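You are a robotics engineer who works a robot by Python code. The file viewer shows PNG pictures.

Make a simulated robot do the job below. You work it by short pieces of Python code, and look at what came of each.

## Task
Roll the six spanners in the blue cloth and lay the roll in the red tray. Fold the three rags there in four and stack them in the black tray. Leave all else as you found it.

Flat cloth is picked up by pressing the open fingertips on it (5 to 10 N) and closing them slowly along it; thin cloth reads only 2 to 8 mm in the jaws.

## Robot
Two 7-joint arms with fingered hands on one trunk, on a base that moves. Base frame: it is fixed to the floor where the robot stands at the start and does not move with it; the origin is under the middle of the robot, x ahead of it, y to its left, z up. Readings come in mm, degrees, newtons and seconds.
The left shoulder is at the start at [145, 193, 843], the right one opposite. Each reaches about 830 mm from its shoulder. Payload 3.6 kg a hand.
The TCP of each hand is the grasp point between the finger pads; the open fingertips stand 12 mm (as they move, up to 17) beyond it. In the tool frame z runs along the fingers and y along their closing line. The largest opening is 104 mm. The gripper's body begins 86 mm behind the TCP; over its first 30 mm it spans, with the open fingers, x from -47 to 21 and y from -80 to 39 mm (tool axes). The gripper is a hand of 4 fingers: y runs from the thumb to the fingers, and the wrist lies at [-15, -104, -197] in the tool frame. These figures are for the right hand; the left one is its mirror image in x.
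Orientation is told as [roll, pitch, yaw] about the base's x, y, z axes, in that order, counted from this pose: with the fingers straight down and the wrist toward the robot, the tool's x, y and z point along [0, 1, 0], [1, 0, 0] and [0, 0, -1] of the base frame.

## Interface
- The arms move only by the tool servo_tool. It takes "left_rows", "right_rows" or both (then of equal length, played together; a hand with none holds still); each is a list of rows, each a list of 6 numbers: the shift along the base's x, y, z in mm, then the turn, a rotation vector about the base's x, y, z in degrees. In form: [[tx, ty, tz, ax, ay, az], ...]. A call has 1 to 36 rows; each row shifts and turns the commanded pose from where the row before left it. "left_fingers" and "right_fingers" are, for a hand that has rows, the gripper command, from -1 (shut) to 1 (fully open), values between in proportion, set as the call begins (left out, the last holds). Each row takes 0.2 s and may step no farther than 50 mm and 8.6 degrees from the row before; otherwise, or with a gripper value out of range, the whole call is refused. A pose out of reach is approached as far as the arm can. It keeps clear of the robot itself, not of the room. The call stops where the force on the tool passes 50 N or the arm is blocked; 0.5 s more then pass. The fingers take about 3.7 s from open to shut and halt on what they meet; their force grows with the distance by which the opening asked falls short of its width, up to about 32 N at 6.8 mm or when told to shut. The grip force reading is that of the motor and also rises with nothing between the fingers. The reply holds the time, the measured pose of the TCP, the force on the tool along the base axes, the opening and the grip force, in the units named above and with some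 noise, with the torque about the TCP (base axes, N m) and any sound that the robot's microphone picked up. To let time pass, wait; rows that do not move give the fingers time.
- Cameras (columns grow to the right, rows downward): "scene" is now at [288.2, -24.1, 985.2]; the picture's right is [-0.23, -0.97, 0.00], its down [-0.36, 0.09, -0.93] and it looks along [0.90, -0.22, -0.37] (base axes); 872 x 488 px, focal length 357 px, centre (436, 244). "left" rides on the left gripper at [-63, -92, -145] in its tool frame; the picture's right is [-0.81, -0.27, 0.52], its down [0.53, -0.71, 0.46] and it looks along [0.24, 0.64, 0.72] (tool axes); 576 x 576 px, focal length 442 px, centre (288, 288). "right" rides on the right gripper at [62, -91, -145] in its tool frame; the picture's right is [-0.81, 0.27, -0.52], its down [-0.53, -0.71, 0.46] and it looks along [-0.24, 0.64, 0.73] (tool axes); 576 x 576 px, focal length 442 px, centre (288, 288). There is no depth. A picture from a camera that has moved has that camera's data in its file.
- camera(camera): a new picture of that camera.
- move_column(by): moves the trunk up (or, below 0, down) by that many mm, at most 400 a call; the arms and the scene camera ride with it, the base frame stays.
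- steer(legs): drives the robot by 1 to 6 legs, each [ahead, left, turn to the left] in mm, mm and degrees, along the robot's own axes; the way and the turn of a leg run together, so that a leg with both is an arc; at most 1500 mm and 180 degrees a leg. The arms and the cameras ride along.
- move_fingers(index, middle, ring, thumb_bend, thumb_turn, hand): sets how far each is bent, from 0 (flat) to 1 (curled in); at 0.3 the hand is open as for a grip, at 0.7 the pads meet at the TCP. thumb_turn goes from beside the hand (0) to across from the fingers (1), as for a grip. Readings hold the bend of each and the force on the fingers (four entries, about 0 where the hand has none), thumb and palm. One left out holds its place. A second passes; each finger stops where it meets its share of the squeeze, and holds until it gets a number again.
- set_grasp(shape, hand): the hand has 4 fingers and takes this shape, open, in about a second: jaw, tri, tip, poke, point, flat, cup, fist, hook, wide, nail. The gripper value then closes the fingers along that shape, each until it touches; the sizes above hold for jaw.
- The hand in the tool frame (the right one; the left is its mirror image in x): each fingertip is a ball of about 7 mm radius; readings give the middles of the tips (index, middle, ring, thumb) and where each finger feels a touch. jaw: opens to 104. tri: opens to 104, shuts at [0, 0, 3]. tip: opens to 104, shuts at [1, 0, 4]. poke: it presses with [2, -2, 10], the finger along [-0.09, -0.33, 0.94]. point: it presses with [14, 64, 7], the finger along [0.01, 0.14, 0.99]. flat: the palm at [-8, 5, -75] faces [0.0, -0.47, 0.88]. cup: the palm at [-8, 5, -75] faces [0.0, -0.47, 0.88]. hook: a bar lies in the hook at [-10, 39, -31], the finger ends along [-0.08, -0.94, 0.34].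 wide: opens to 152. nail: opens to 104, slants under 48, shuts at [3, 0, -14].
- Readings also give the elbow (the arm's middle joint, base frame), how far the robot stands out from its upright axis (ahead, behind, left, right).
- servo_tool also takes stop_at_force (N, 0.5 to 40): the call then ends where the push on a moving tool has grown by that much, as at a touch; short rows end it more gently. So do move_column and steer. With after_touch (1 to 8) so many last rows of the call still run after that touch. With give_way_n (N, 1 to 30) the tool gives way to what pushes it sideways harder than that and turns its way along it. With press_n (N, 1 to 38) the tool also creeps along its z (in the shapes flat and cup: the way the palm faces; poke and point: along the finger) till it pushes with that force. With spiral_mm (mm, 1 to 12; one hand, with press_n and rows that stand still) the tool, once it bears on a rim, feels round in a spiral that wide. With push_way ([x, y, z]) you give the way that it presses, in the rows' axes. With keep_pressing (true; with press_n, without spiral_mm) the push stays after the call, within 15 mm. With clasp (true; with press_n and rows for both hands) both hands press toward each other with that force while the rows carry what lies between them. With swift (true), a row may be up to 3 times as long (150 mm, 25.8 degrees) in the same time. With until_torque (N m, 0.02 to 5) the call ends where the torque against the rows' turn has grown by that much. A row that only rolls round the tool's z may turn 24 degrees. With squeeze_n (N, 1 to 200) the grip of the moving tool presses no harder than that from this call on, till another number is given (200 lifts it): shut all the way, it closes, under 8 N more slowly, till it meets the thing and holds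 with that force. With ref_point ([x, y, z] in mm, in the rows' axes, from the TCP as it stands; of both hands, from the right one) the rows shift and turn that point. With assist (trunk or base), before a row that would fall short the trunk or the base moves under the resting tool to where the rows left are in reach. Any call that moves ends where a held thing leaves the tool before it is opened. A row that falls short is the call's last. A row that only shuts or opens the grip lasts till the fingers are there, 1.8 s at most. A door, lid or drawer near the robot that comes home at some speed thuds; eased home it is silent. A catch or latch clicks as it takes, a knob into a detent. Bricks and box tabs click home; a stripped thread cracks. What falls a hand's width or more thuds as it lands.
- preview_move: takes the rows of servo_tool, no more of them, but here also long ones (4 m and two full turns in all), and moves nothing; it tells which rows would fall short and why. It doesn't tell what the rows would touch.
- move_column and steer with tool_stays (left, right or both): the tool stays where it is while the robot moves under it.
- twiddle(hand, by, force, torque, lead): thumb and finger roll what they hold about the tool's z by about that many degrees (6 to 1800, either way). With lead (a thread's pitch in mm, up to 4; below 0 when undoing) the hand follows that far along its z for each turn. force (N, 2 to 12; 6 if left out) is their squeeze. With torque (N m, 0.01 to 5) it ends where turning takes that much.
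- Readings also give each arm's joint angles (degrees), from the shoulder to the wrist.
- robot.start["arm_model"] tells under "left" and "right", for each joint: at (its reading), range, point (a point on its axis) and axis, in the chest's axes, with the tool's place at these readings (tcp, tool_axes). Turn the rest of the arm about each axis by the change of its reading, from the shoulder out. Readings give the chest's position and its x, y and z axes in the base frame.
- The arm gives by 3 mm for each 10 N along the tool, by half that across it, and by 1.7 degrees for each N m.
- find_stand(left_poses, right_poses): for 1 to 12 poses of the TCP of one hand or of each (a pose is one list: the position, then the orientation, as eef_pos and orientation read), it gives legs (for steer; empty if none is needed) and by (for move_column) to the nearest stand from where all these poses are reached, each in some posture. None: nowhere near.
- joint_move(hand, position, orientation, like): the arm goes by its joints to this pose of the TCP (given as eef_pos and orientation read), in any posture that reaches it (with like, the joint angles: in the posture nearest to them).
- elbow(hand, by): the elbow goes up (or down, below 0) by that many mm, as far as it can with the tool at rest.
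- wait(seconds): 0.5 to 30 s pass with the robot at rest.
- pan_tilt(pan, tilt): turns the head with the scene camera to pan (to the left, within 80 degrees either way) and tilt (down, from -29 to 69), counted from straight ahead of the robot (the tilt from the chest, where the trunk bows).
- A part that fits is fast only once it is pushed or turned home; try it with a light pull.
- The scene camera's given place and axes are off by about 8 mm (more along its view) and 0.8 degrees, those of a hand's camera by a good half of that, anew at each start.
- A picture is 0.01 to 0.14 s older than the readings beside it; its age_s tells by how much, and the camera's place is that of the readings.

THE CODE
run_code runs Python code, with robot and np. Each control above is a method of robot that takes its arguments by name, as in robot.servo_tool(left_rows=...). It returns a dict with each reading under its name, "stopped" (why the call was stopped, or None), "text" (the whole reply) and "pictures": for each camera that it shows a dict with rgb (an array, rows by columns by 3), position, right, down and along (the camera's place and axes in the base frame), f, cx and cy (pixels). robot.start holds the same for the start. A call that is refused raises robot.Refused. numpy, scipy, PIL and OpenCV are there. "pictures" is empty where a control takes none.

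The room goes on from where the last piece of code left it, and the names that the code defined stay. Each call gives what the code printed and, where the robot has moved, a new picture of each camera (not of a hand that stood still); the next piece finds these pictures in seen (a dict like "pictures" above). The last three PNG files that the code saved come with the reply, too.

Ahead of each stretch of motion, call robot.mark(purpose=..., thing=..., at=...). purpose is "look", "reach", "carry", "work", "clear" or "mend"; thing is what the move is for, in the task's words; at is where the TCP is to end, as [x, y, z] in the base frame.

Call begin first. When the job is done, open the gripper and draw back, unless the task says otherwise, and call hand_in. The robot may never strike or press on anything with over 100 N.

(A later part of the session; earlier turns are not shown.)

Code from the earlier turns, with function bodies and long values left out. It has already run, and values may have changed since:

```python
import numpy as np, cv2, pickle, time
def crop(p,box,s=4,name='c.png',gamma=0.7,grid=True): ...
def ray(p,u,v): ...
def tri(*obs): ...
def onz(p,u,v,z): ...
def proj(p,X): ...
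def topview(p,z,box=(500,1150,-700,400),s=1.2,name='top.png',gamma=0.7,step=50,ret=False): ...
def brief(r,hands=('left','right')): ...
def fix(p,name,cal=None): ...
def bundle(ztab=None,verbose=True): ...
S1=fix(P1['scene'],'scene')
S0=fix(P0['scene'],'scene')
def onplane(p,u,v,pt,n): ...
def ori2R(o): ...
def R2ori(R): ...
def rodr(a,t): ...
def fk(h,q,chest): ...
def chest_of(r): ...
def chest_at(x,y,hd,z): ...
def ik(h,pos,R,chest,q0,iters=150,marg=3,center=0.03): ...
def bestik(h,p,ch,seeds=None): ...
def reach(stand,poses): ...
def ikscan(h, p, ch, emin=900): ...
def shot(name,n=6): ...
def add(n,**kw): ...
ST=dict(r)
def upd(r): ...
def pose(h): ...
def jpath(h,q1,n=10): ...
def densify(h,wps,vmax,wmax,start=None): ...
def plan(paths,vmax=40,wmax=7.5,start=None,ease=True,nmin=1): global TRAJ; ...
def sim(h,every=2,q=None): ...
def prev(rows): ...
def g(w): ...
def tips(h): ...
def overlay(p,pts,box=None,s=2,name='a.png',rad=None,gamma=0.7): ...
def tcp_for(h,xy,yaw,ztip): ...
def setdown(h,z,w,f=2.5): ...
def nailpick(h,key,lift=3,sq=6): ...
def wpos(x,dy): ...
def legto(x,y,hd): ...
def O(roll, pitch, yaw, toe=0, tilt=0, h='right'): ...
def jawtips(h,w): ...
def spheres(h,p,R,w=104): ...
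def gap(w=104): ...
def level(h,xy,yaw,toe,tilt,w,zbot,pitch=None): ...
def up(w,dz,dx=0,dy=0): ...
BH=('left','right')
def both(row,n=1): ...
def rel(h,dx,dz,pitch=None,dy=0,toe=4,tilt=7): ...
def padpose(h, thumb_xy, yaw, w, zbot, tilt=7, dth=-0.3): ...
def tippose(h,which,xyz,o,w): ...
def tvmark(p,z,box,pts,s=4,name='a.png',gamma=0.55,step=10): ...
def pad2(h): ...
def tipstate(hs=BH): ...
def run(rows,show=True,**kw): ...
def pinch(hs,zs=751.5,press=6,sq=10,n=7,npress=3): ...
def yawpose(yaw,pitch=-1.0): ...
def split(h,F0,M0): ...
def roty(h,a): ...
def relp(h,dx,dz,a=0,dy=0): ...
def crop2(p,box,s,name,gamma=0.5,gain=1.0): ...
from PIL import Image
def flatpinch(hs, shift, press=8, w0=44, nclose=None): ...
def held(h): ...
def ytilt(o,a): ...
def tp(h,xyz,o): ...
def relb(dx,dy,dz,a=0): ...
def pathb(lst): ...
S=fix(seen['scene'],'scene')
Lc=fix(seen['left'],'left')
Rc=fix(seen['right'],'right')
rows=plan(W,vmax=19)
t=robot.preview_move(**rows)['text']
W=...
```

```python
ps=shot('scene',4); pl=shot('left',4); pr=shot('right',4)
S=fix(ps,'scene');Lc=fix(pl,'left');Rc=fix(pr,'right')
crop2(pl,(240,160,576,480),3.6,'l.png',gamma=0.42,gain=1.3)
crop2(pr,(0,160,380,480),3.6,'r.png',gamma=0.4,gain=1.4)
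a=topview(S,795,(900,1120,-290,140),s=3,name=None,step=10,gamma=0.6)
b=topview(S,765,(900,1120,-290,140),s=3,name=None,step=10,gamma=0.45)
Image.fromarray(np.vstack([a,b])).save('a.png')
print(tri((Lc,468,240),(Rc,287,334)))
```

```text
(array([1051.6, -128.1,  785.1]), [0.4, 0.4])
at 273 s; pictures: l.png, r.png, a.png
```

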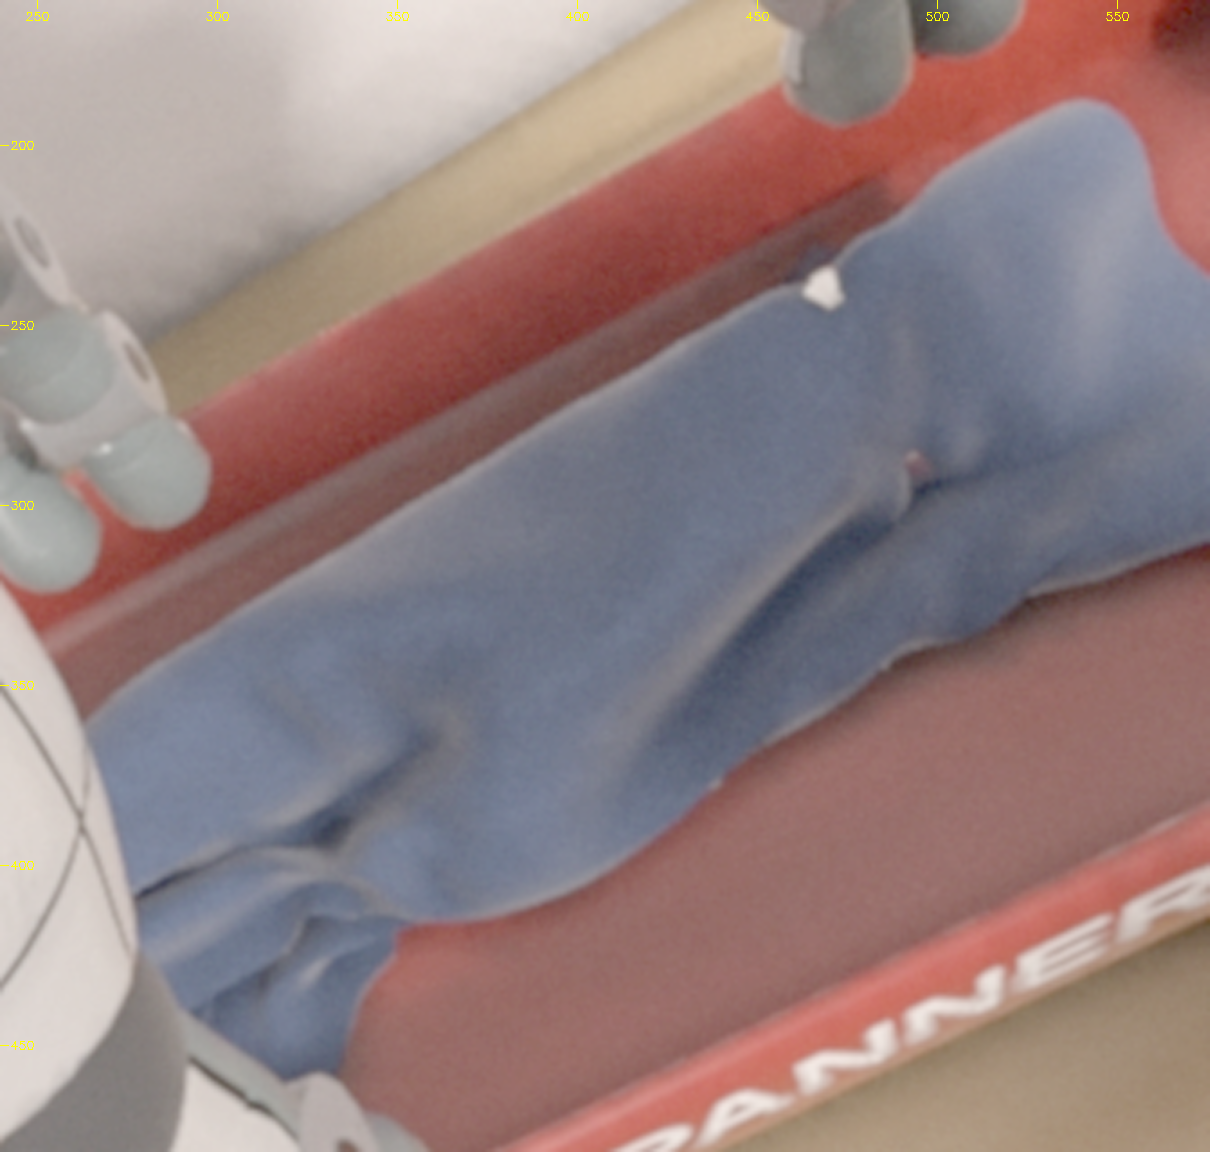

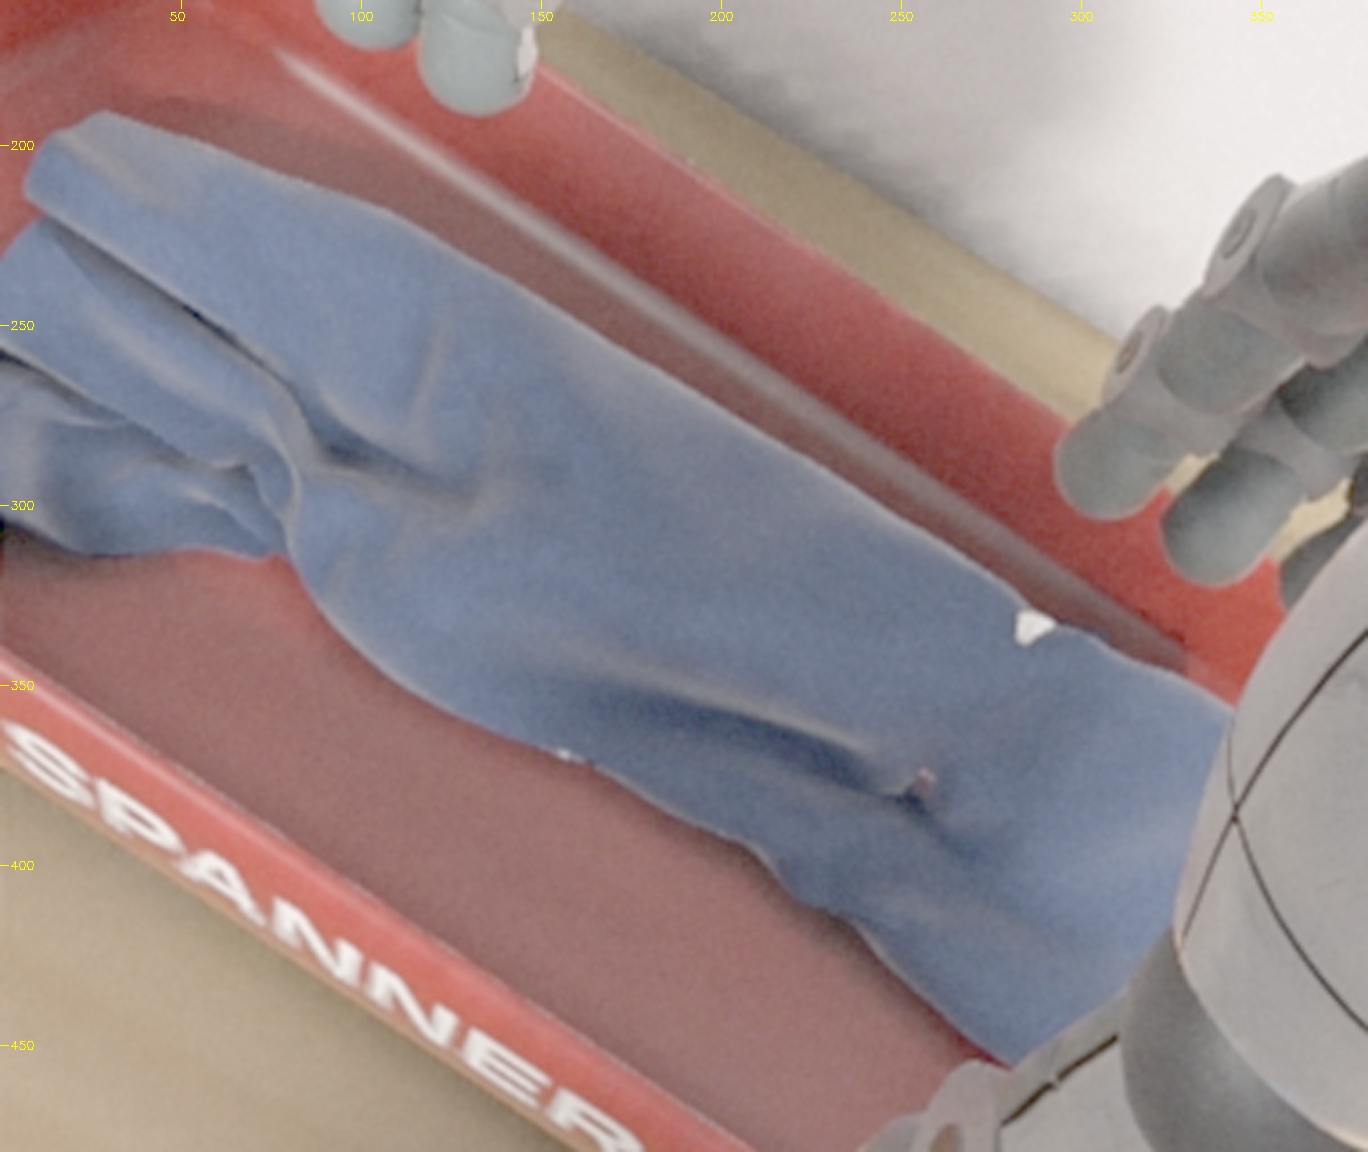

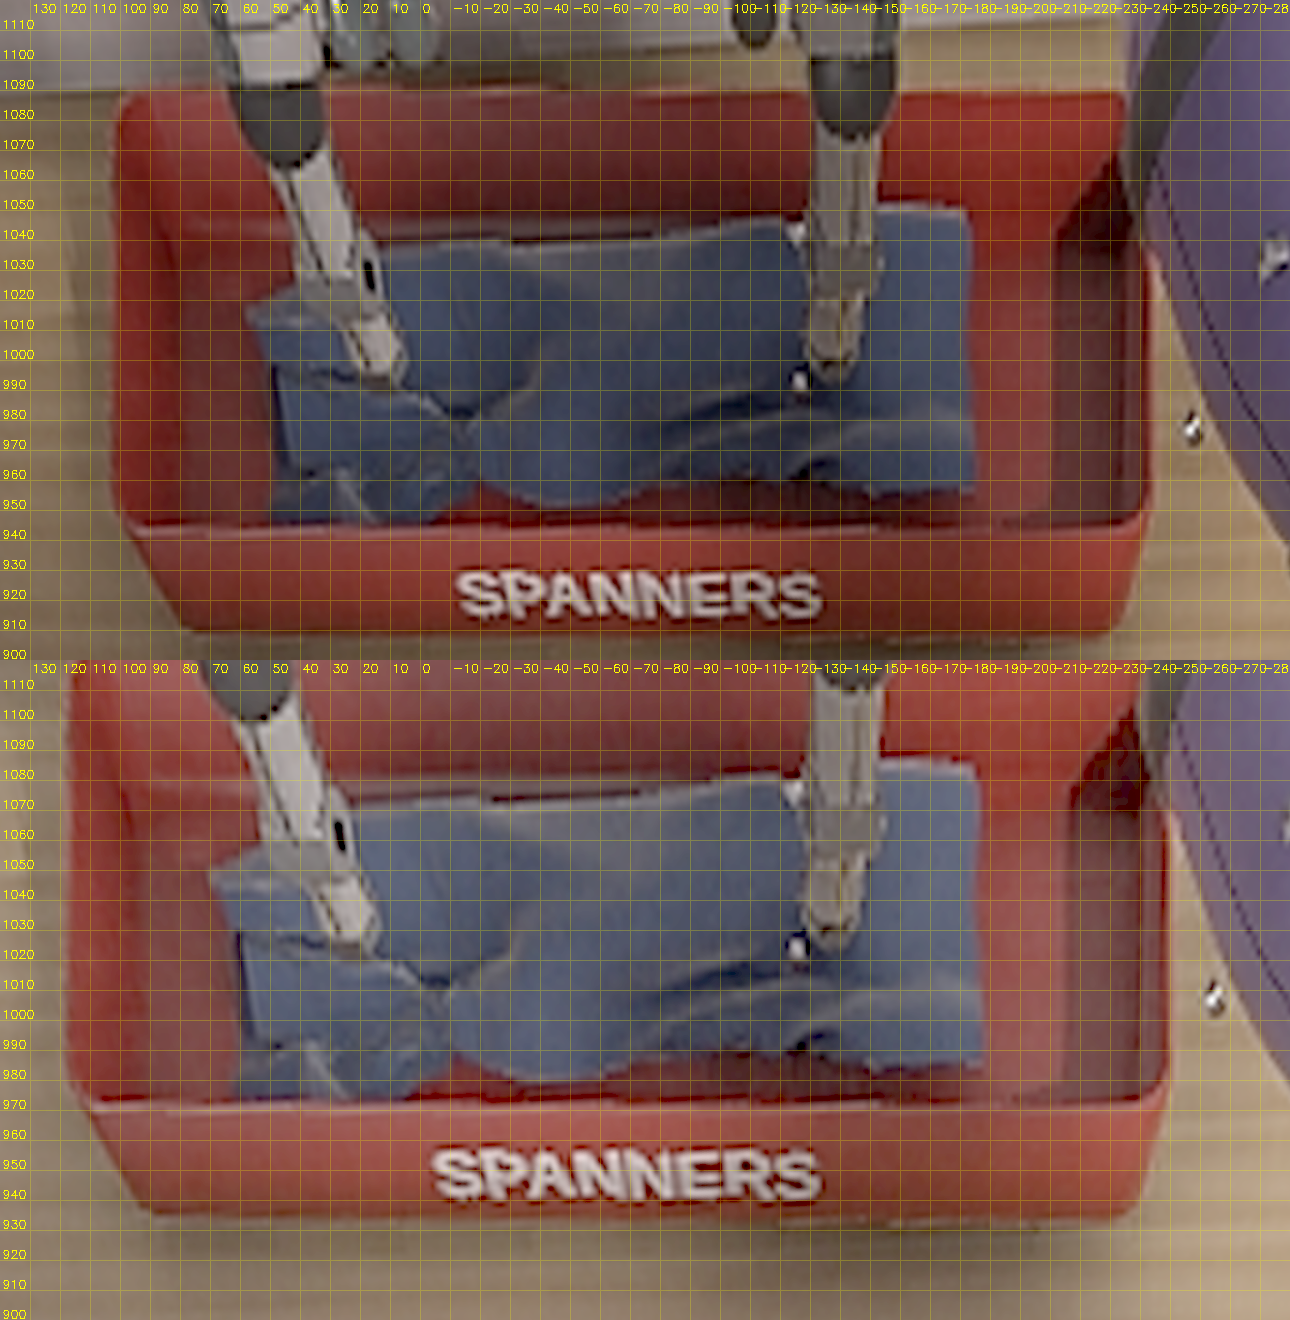

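```python
ps=shot('scene',10);S=fix(ps,'scene')
crop2(ps,(520,200,660,325),9,'s.png',gamma=0.5,gain=1.3)
topview(S,760,(590,800,-480,-260),s=5,name='a.png',step=10,gamma=0.5)
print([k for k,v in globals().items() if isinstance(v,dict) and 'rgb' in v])
print(robot.start['pictures'].keys())
```

```text
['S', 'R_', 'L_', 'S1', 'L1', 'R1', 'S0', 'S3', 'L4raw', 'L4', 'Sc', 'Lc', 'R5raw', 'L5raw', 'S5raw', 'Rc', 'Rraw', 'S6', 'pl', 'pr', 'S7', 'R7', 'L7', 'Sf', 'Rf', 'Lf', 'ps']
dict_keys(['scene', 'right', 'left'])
at 273 s; pictures: s.png, a.png
```

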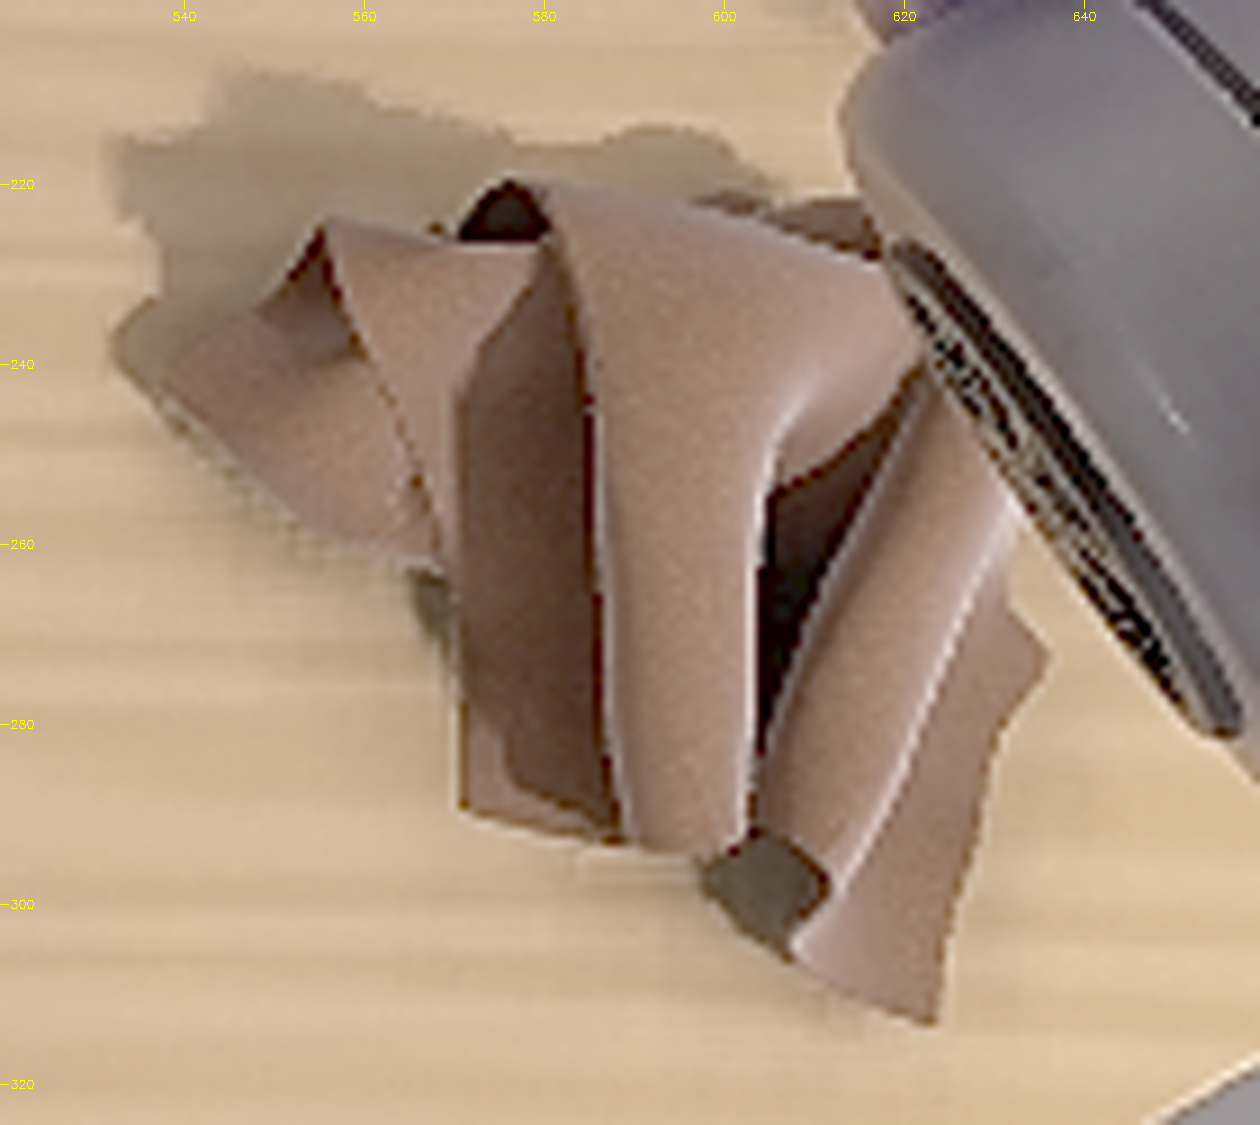

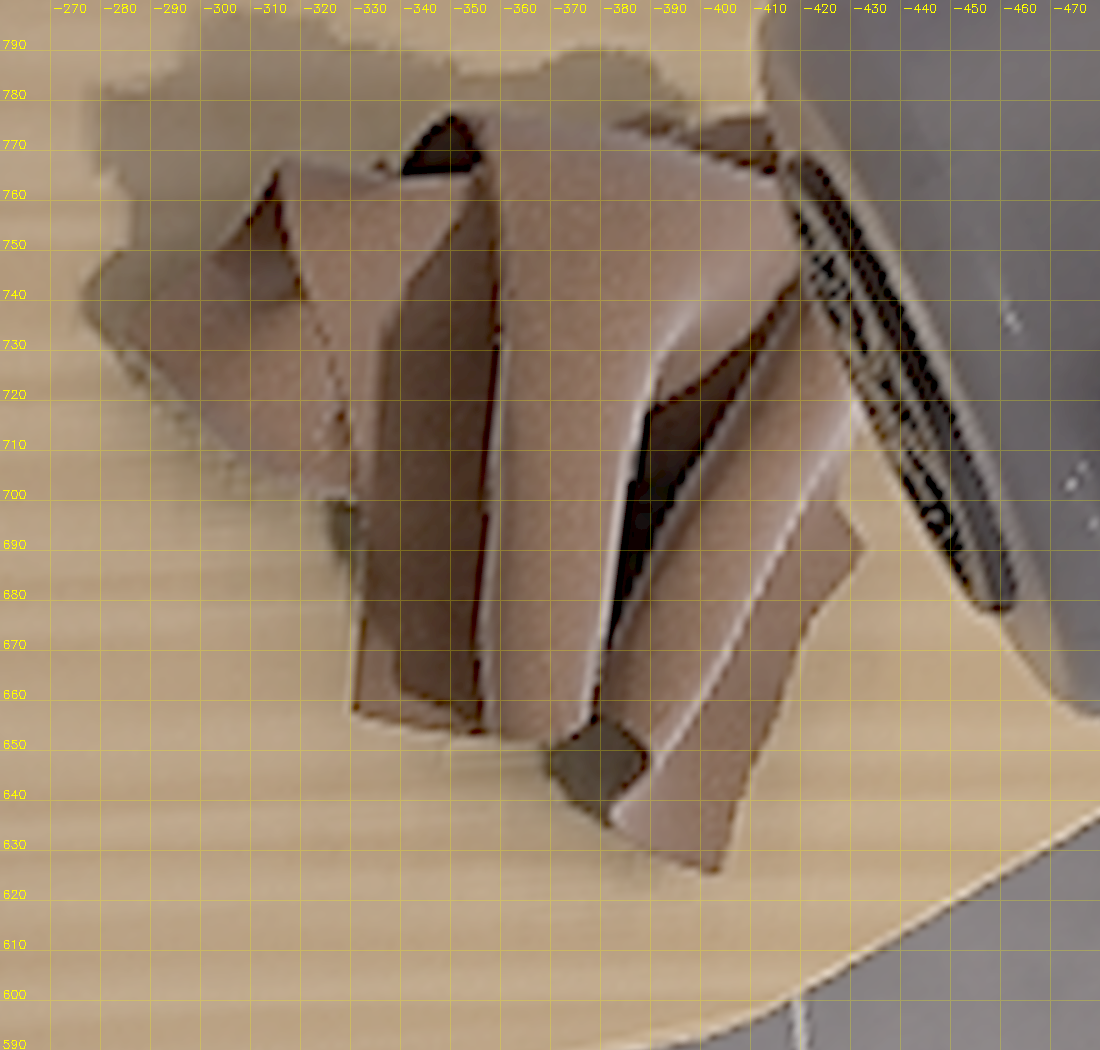

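```python
def test(h,w,ch=None,q=None):
    ch=ch or chest_of(ST);q=np.array(ST[h+'_joint angles'] if q is None else q)
    q,e,pts=ik(h,np.array(w[:3],float),ori2R(w[3:]),ch,q,iters=150,marg=2,center=0.02)
    print(h,np.round(w,0),'e%.1f'%e,q.round(0),'el',pts[3].round(0),'wr',pts[5].round(0),'sh',pts[1].round(0));return q
for yw in (0,-20,-45): test('left',[680,-340,763]+yawpose(yw,1))
for yw in (-15,20,45): test('right',[650,-405,763]+yawpose(yw,1))
```

```text
left [ 680. -340.  763.    0.    1.    0.] e0.0 [ 45. -16. -76.  80. -18. -90.  73.] el [499. -48. 940.] wr [ 579. -325.  962.] sh [ 382.   56. 1212.]
left [ 680. -340.  763.    0.    1.  -20.] e0.0 [ 49.  -9. -78.  87.  -8. -80.  58.] el [519. -12. 938.] wr [ 590. -291.  962.] sh [ 382.   56. 1212.]
left [ 680. -340.  763.    0.    1.  -45.] e0.0 [ 55.  -3. -80.  90.   9. -68.  36.] el [548.  22. 948.] wr [ 619. -258.  962.] sh [ 382.   56. 1212.]
right [ 650. -405.  763.    0.    1.  -15.] e0.1 [-10.  52. -12. 133.  -2. -64.  69.] el [ 335. -575. 1033.] wr [ 549. -393.  962.] sh [ 408. -328. 1212.]
right [ 650. -405.  763.    0.    1.   20.] e0.0 [-17.  67.  -7. 127.  17. -35.  41.] el [ 366. -618. 1100.] wr [ 560. -454.  962.] sh [ 408. -328. 1212.]
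right [ 650. -405.  763.    0.    1.   45.] e0.0 [ -5.  81. -21. 121.  47. -18.   6.] el [ 422. -634. 1147.] wr [ 589. -487.  962.] sh [ 408. -328. 1212.]
at 273 s; pictures: none, as the robot has not moved
```

```python
p0=robot.start['pictures']['scene']
Image.fromarray(((p0['rgb']/255.)**0.6*255).astype(np.uint8)).resize((1744,976),Image.LANCZOS).save('s.png')
for nm in ['S0','S1','S3']:
    p=globals()[nm];print(nm,np.round(p['position']),np.round(p['along'],2))
Image.fromarray(((S1['rgb']/255.)**0.6*255).astype(np.uint8)).resize((1744,976),Image.LANCZOS).save('a.png')
```

```text
S0 [303. -42. 983.] [ 0.9  -0.21 -0.38]
S1 [ 204.  -14. 1254.] [ 0.7   0.01 -0.71]
S3 [ 573.  -74. 1218.] [ 0.4  -0.02 -0.91]
at 273 s; pictures: s.png, a.png
```

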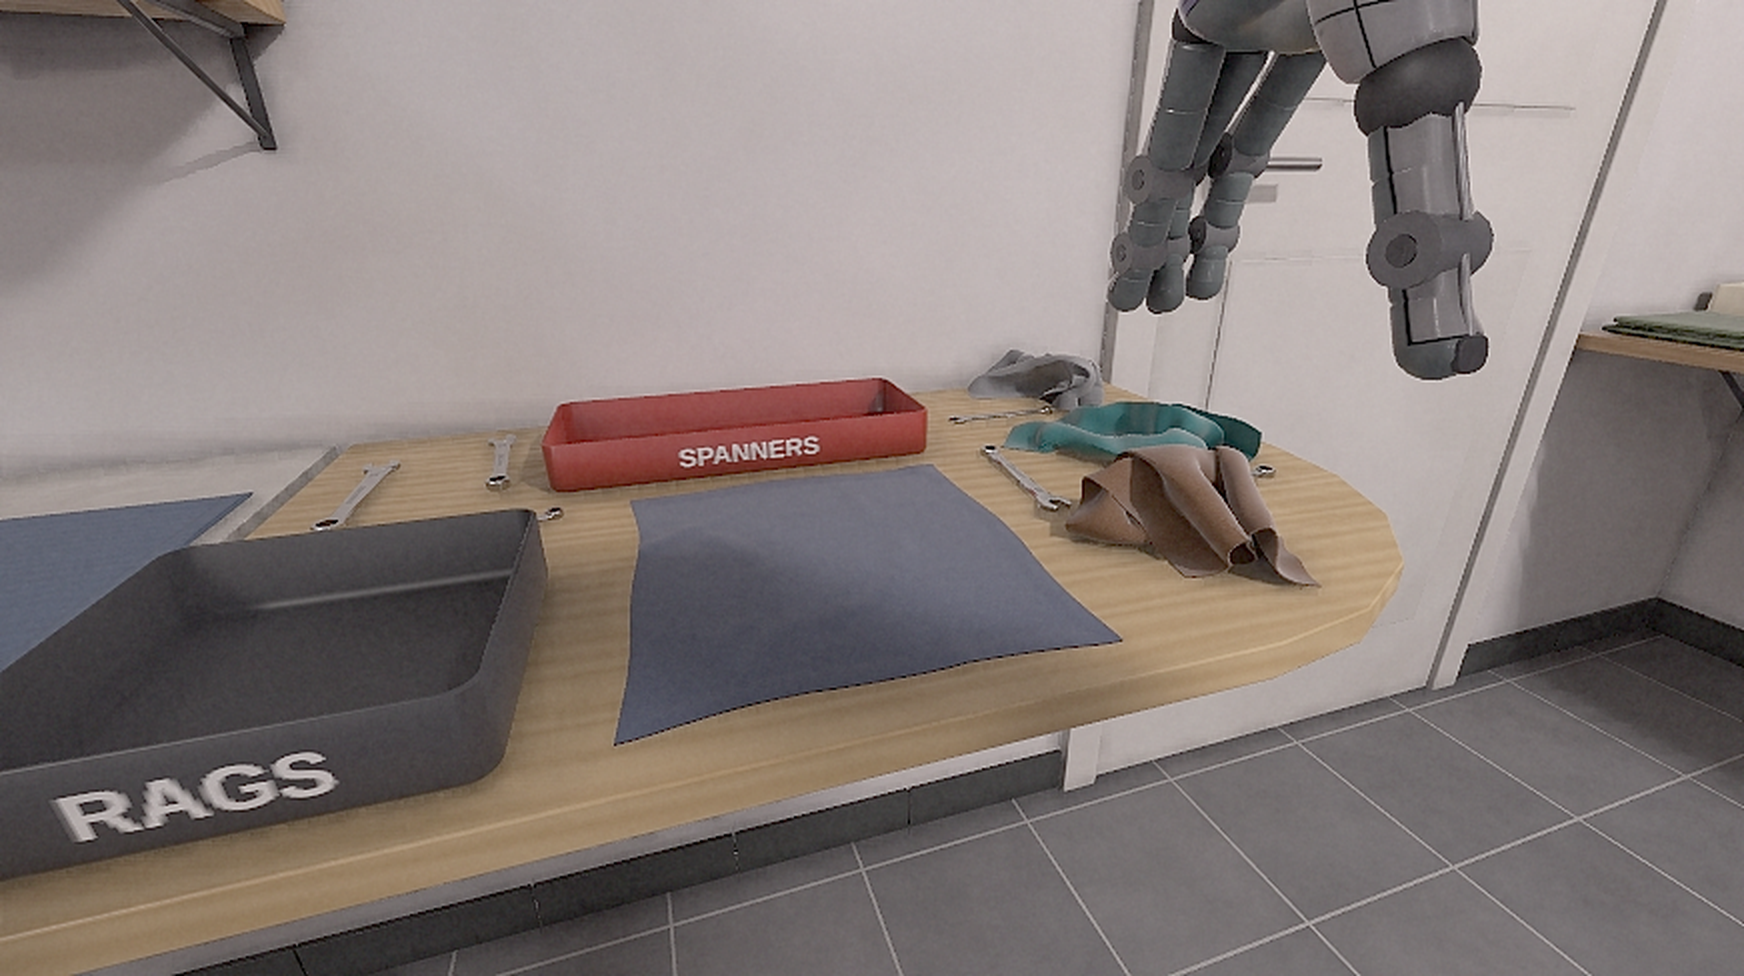

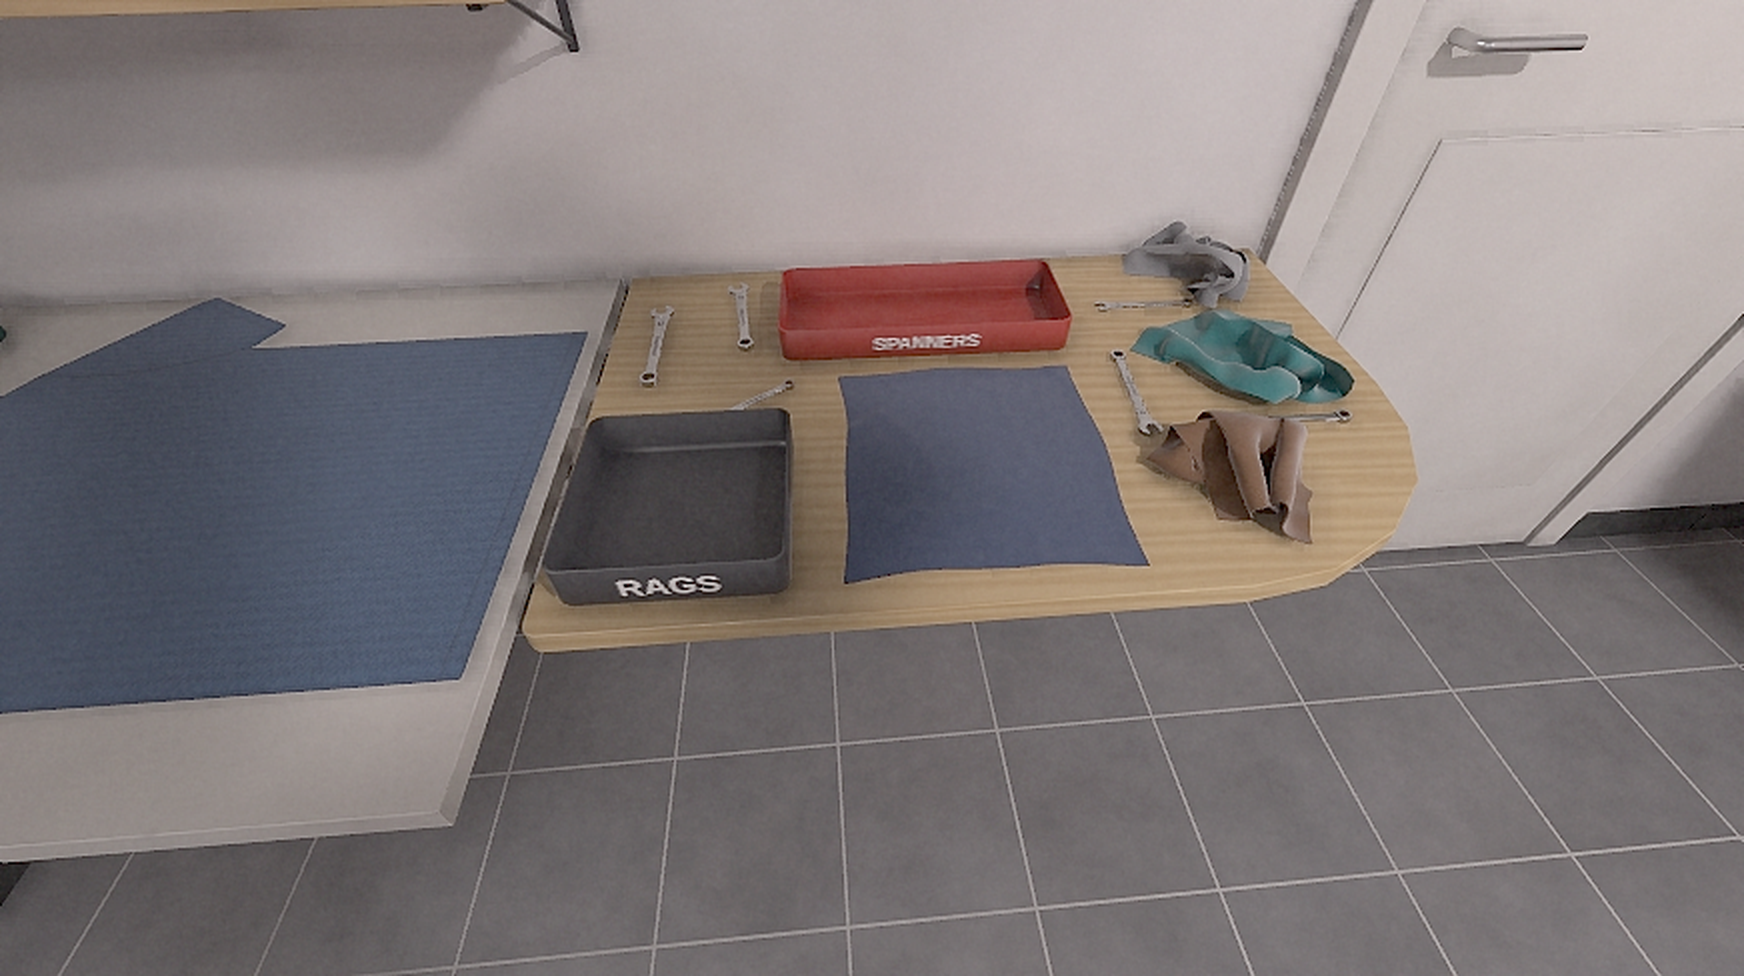

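```python
crop2(S0,(520,210,680,305),9,'s.png',gamma=0.55,gain=1.2)
crop2(S1,(560,195,675,280),11,'a.png',gamma=0.55,gain=1.2)
print(tri((S0,592,288),(S,571,289.5),(S1,608.5,259)))
print(tri((S0,660,293),(S,623.5,313.5),(S1,655,271)))
print(tri((S0,533,264),(S,538,242),(S1,571,229)))
print(tri((S0,540,238),(S,555.5,224.5),(S1,585,213)))
```

```text
(array([ 660.4, -336. ,  748.2]), [0.6, 1.1, 0.8])
(array([ 627.4, -410.1,  749.1]), [1.4, 0.9, 0.5])
(array([ 735.2, -286.5,  755.7]), [2.5, 0.5, 2.9])
(array([ 750.9, -306.7,  787.6]), [1.4, 0.8, 2.1])
at 273 s; pictures: s.png, a.png
```

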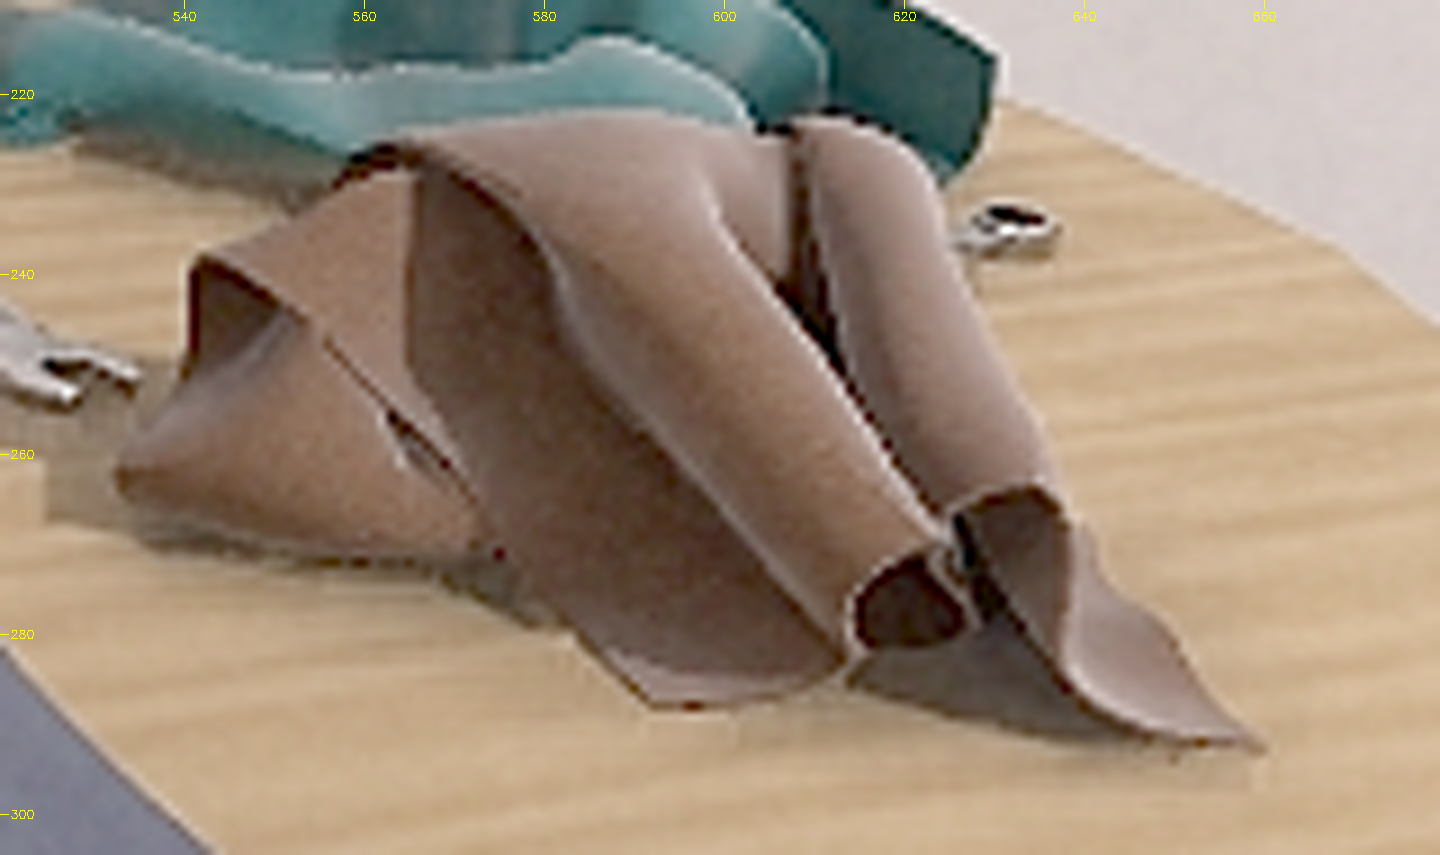

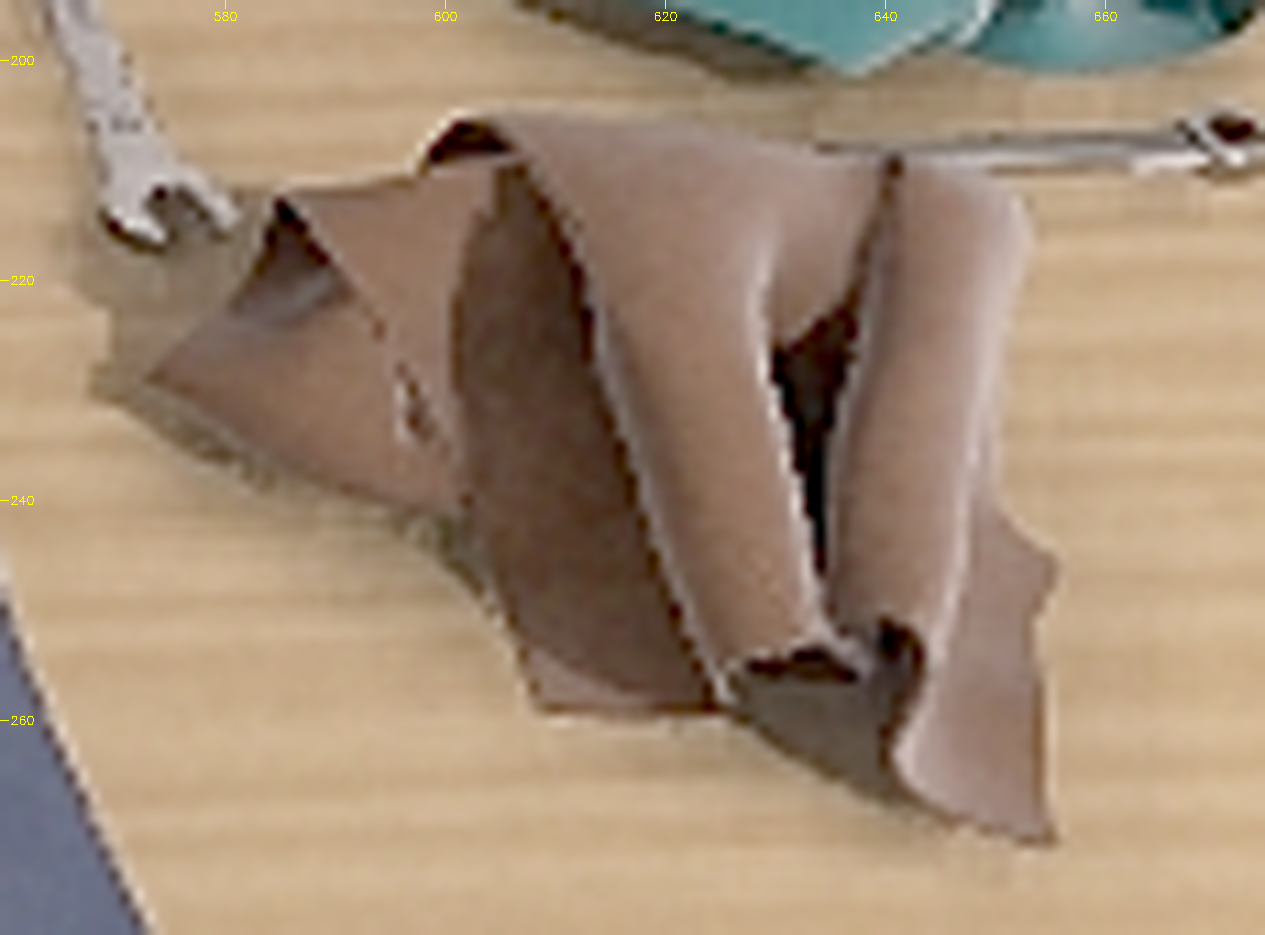

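```python
robot.mark(purpose='reach',thing='the brown rag',at=[672,-325,850])
leg=legto(357,-232,3.7);print(leg)
r=upd(robot.steer(legs=[leg]));print(r['stopped'],ST['robot x, y, heading'])
for h in BH: upd(robot.set_grasp(shape='tip',hand=h))
HLb=[676,-328,850]+O(0,1,-4,0,10,'left');HRb=[645,-465,862]+O(0,1,5,0,8,'right')
pL=pose('left')[0];pR=pose('right')[0];print(pL,pR)
rows=plan({'left':[[820,-215,885]+O(0,1,-4,0,10,'left'),HLb],'right':[[805,-345,890]+O(0,1,7,0,8,'right'),HRb]},vmax=42)
t=robot.preview_move(**rows)['text'];print(t[:200]);g0=gap(104)
if 'every row' in t and g0>10:
    run(rows,left_fingers=g(28),right_fingers=g(28));tipstate()
```

```text
[13.0, -94.0, -0.1]
None [352.3, -230.2, 3.8]
[ 991.5 -106.9  873.1] [ 991.4 -226.7  876.3]
right hand would fall short: row 9, 10, 11 (row 9: joint 4 at its end (1 is at the shoulder); short by 30.0 mm and 0.0 degrees; the last pose is in reach with the trunk moved by 50.0 mm; with assist t
min gap between hands 20 mm at row 0, end 39
at 276 s; pictures: scene, right, left
```

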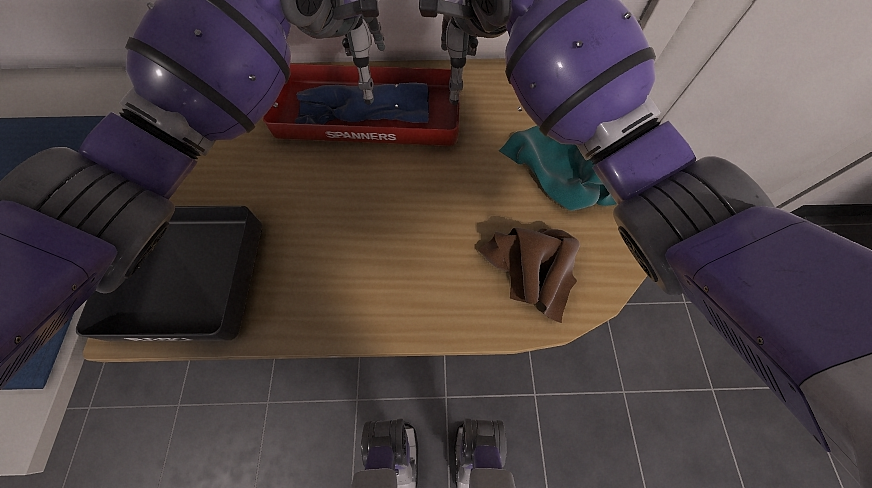

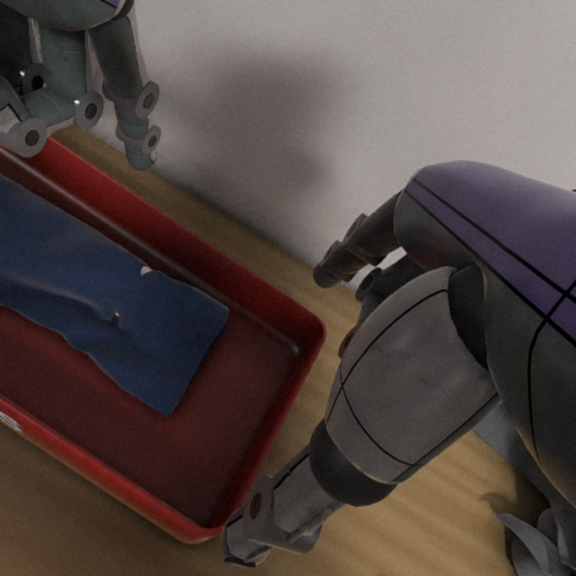

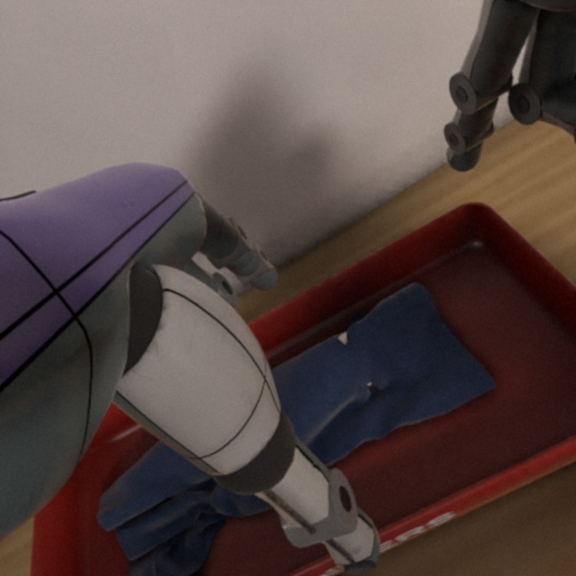

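```python
r=upd(robot.move_column(by=70));print(r['stopped'],ST['chest position'],ST['trunk travel left (down, up)'])
HLb=[676,-328,848]+O(0,1,-4,0,10,'left');HRb=[650,-468,850]+O(0,1,5,0,8,'right')
pL=pose('left')[0];pR=pose('right')[0];print(pL,pR)
rows=plan({'left':[[820,-215,905]+O(0,1,-4,0,10,'left'),HLb],'right':[[805,-345,908]+O(0,1,7,0,8,'right'),HRb]},vmax=42)
t=robot.preview_move(**rows)['text'];print(t[:200]);g0=gap(104)
if 'every row' in t and g0>10:
    run(rows,left_fingers=g(28),right_fingers=g(28));tipstate()
```

```text
None [358.3, -232.5, 1294.9] [-512.0, 24.0]
[ 991.1 -106.9  940.5] [ 990.4 -226.9  942.6]
every row is in reach
left fingertips at the last pose, as now bent (base frame): [[734.0, -332.0, 847.0], [674.0, -311.0, 895.0], [673.0, -293.0, 901.0], [618.0, -324.0, 850.0]]
right fingertips at t
min gap between hands 21 mm at row 0, end 39
stopped: None clock 282.7
  left pos [676.1, -327.4, 850.4] ori [-9.5, 0.8, -3.9] F [-0.2, 0.6, -0.1] w 29.8 gf 0.1 ff [0.0, 0.1, 0.0, 0.0, 0.0, 0.1] q [22.5, 5.6, -60.8, 107.8, -13.3, -79.8, 58.0]
  right pos [650.8, -467.8, 853.9] ori [8.1, 0.7, 4.8] F [0.0, -0.2, -0.6] w 26.2 gf 0.0 ff [0.0, 0.0, 0.0, 0.0, 0.0, 0.1] q [-22.8, 44.6, 0.1, 129.9, 23.6, -50.3, 32.9]
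   left w 29.8 gf 0.1 d 42.1 [-0.9 20.6  3.5] [ -0.6 -21.5   2.9] z [846.8 847.9] F [-0.2, 0.6, -0.1]
   right w 26.2 gf 0.0 d 42.4 [-0.3 20.7  3.9] [  0.  -21.7   2.2] z [849.7 852. ] F [0.0, -0.2, -0.6]
at 283 s; pictures: scene, right, left
```

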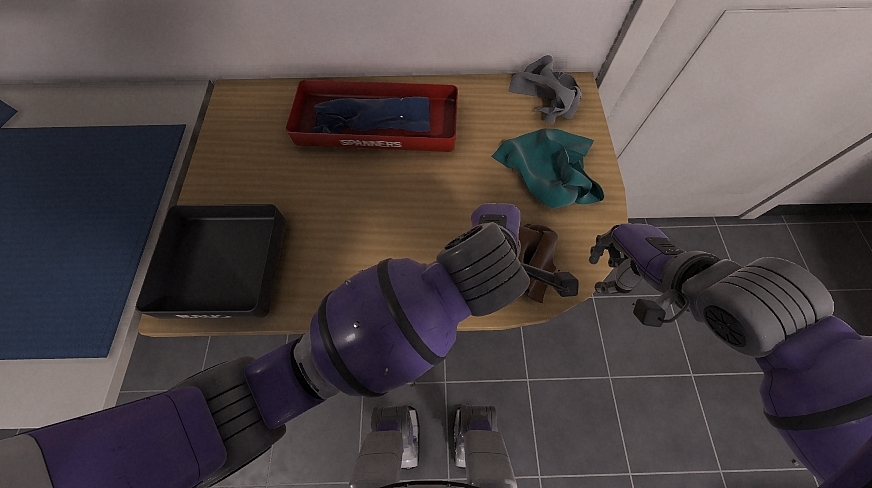

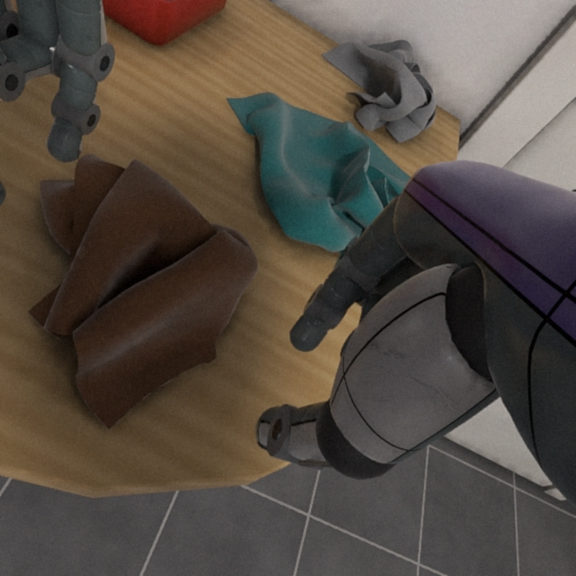

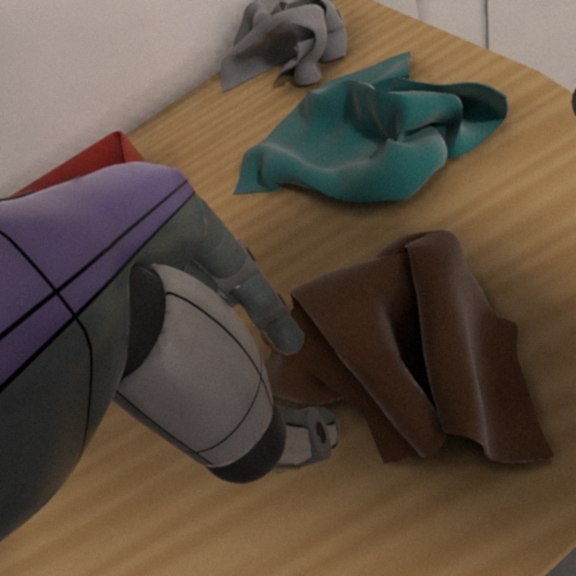

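```python
def look(n=4):
    global ps,pl,pr,S,Lc,Rc
    ps=shot('scene',n); pl=shot('left',n); pr=shot('right',n)
    S=fix(ps,'scene');Lc=fix(pl,'left');Rc=fix(pr,'right')
look(5)
VIEW_rags=dict(S=S,L=Lc,R=Rc)
crop2(pl,(260,215,570,480),4.2,'l.png',gamma=0.45,gain=1.5)
crop2(pr,(15,140,275,440),4.2,'r.png',gamma=0.45,gain=1.5)
print('A',tri((Lc,384,463),(Rc,28,312)));print('B',tri((Lc,553,458),(Rc,110,427)))
print('side',tri((Lc,517,324),(Rc,216,358)))
```

```text
A (array([ 661.2, -334.1,  746.4]), [0.6, 0.6])
B (array([ 627.7, -409.2,  746. ]), [0.4, 0.4])
side (array([ 695.1, -440. ,  746.2]), [0.0, 0.0])
at 283 s; pictures: l.png, r.png
```

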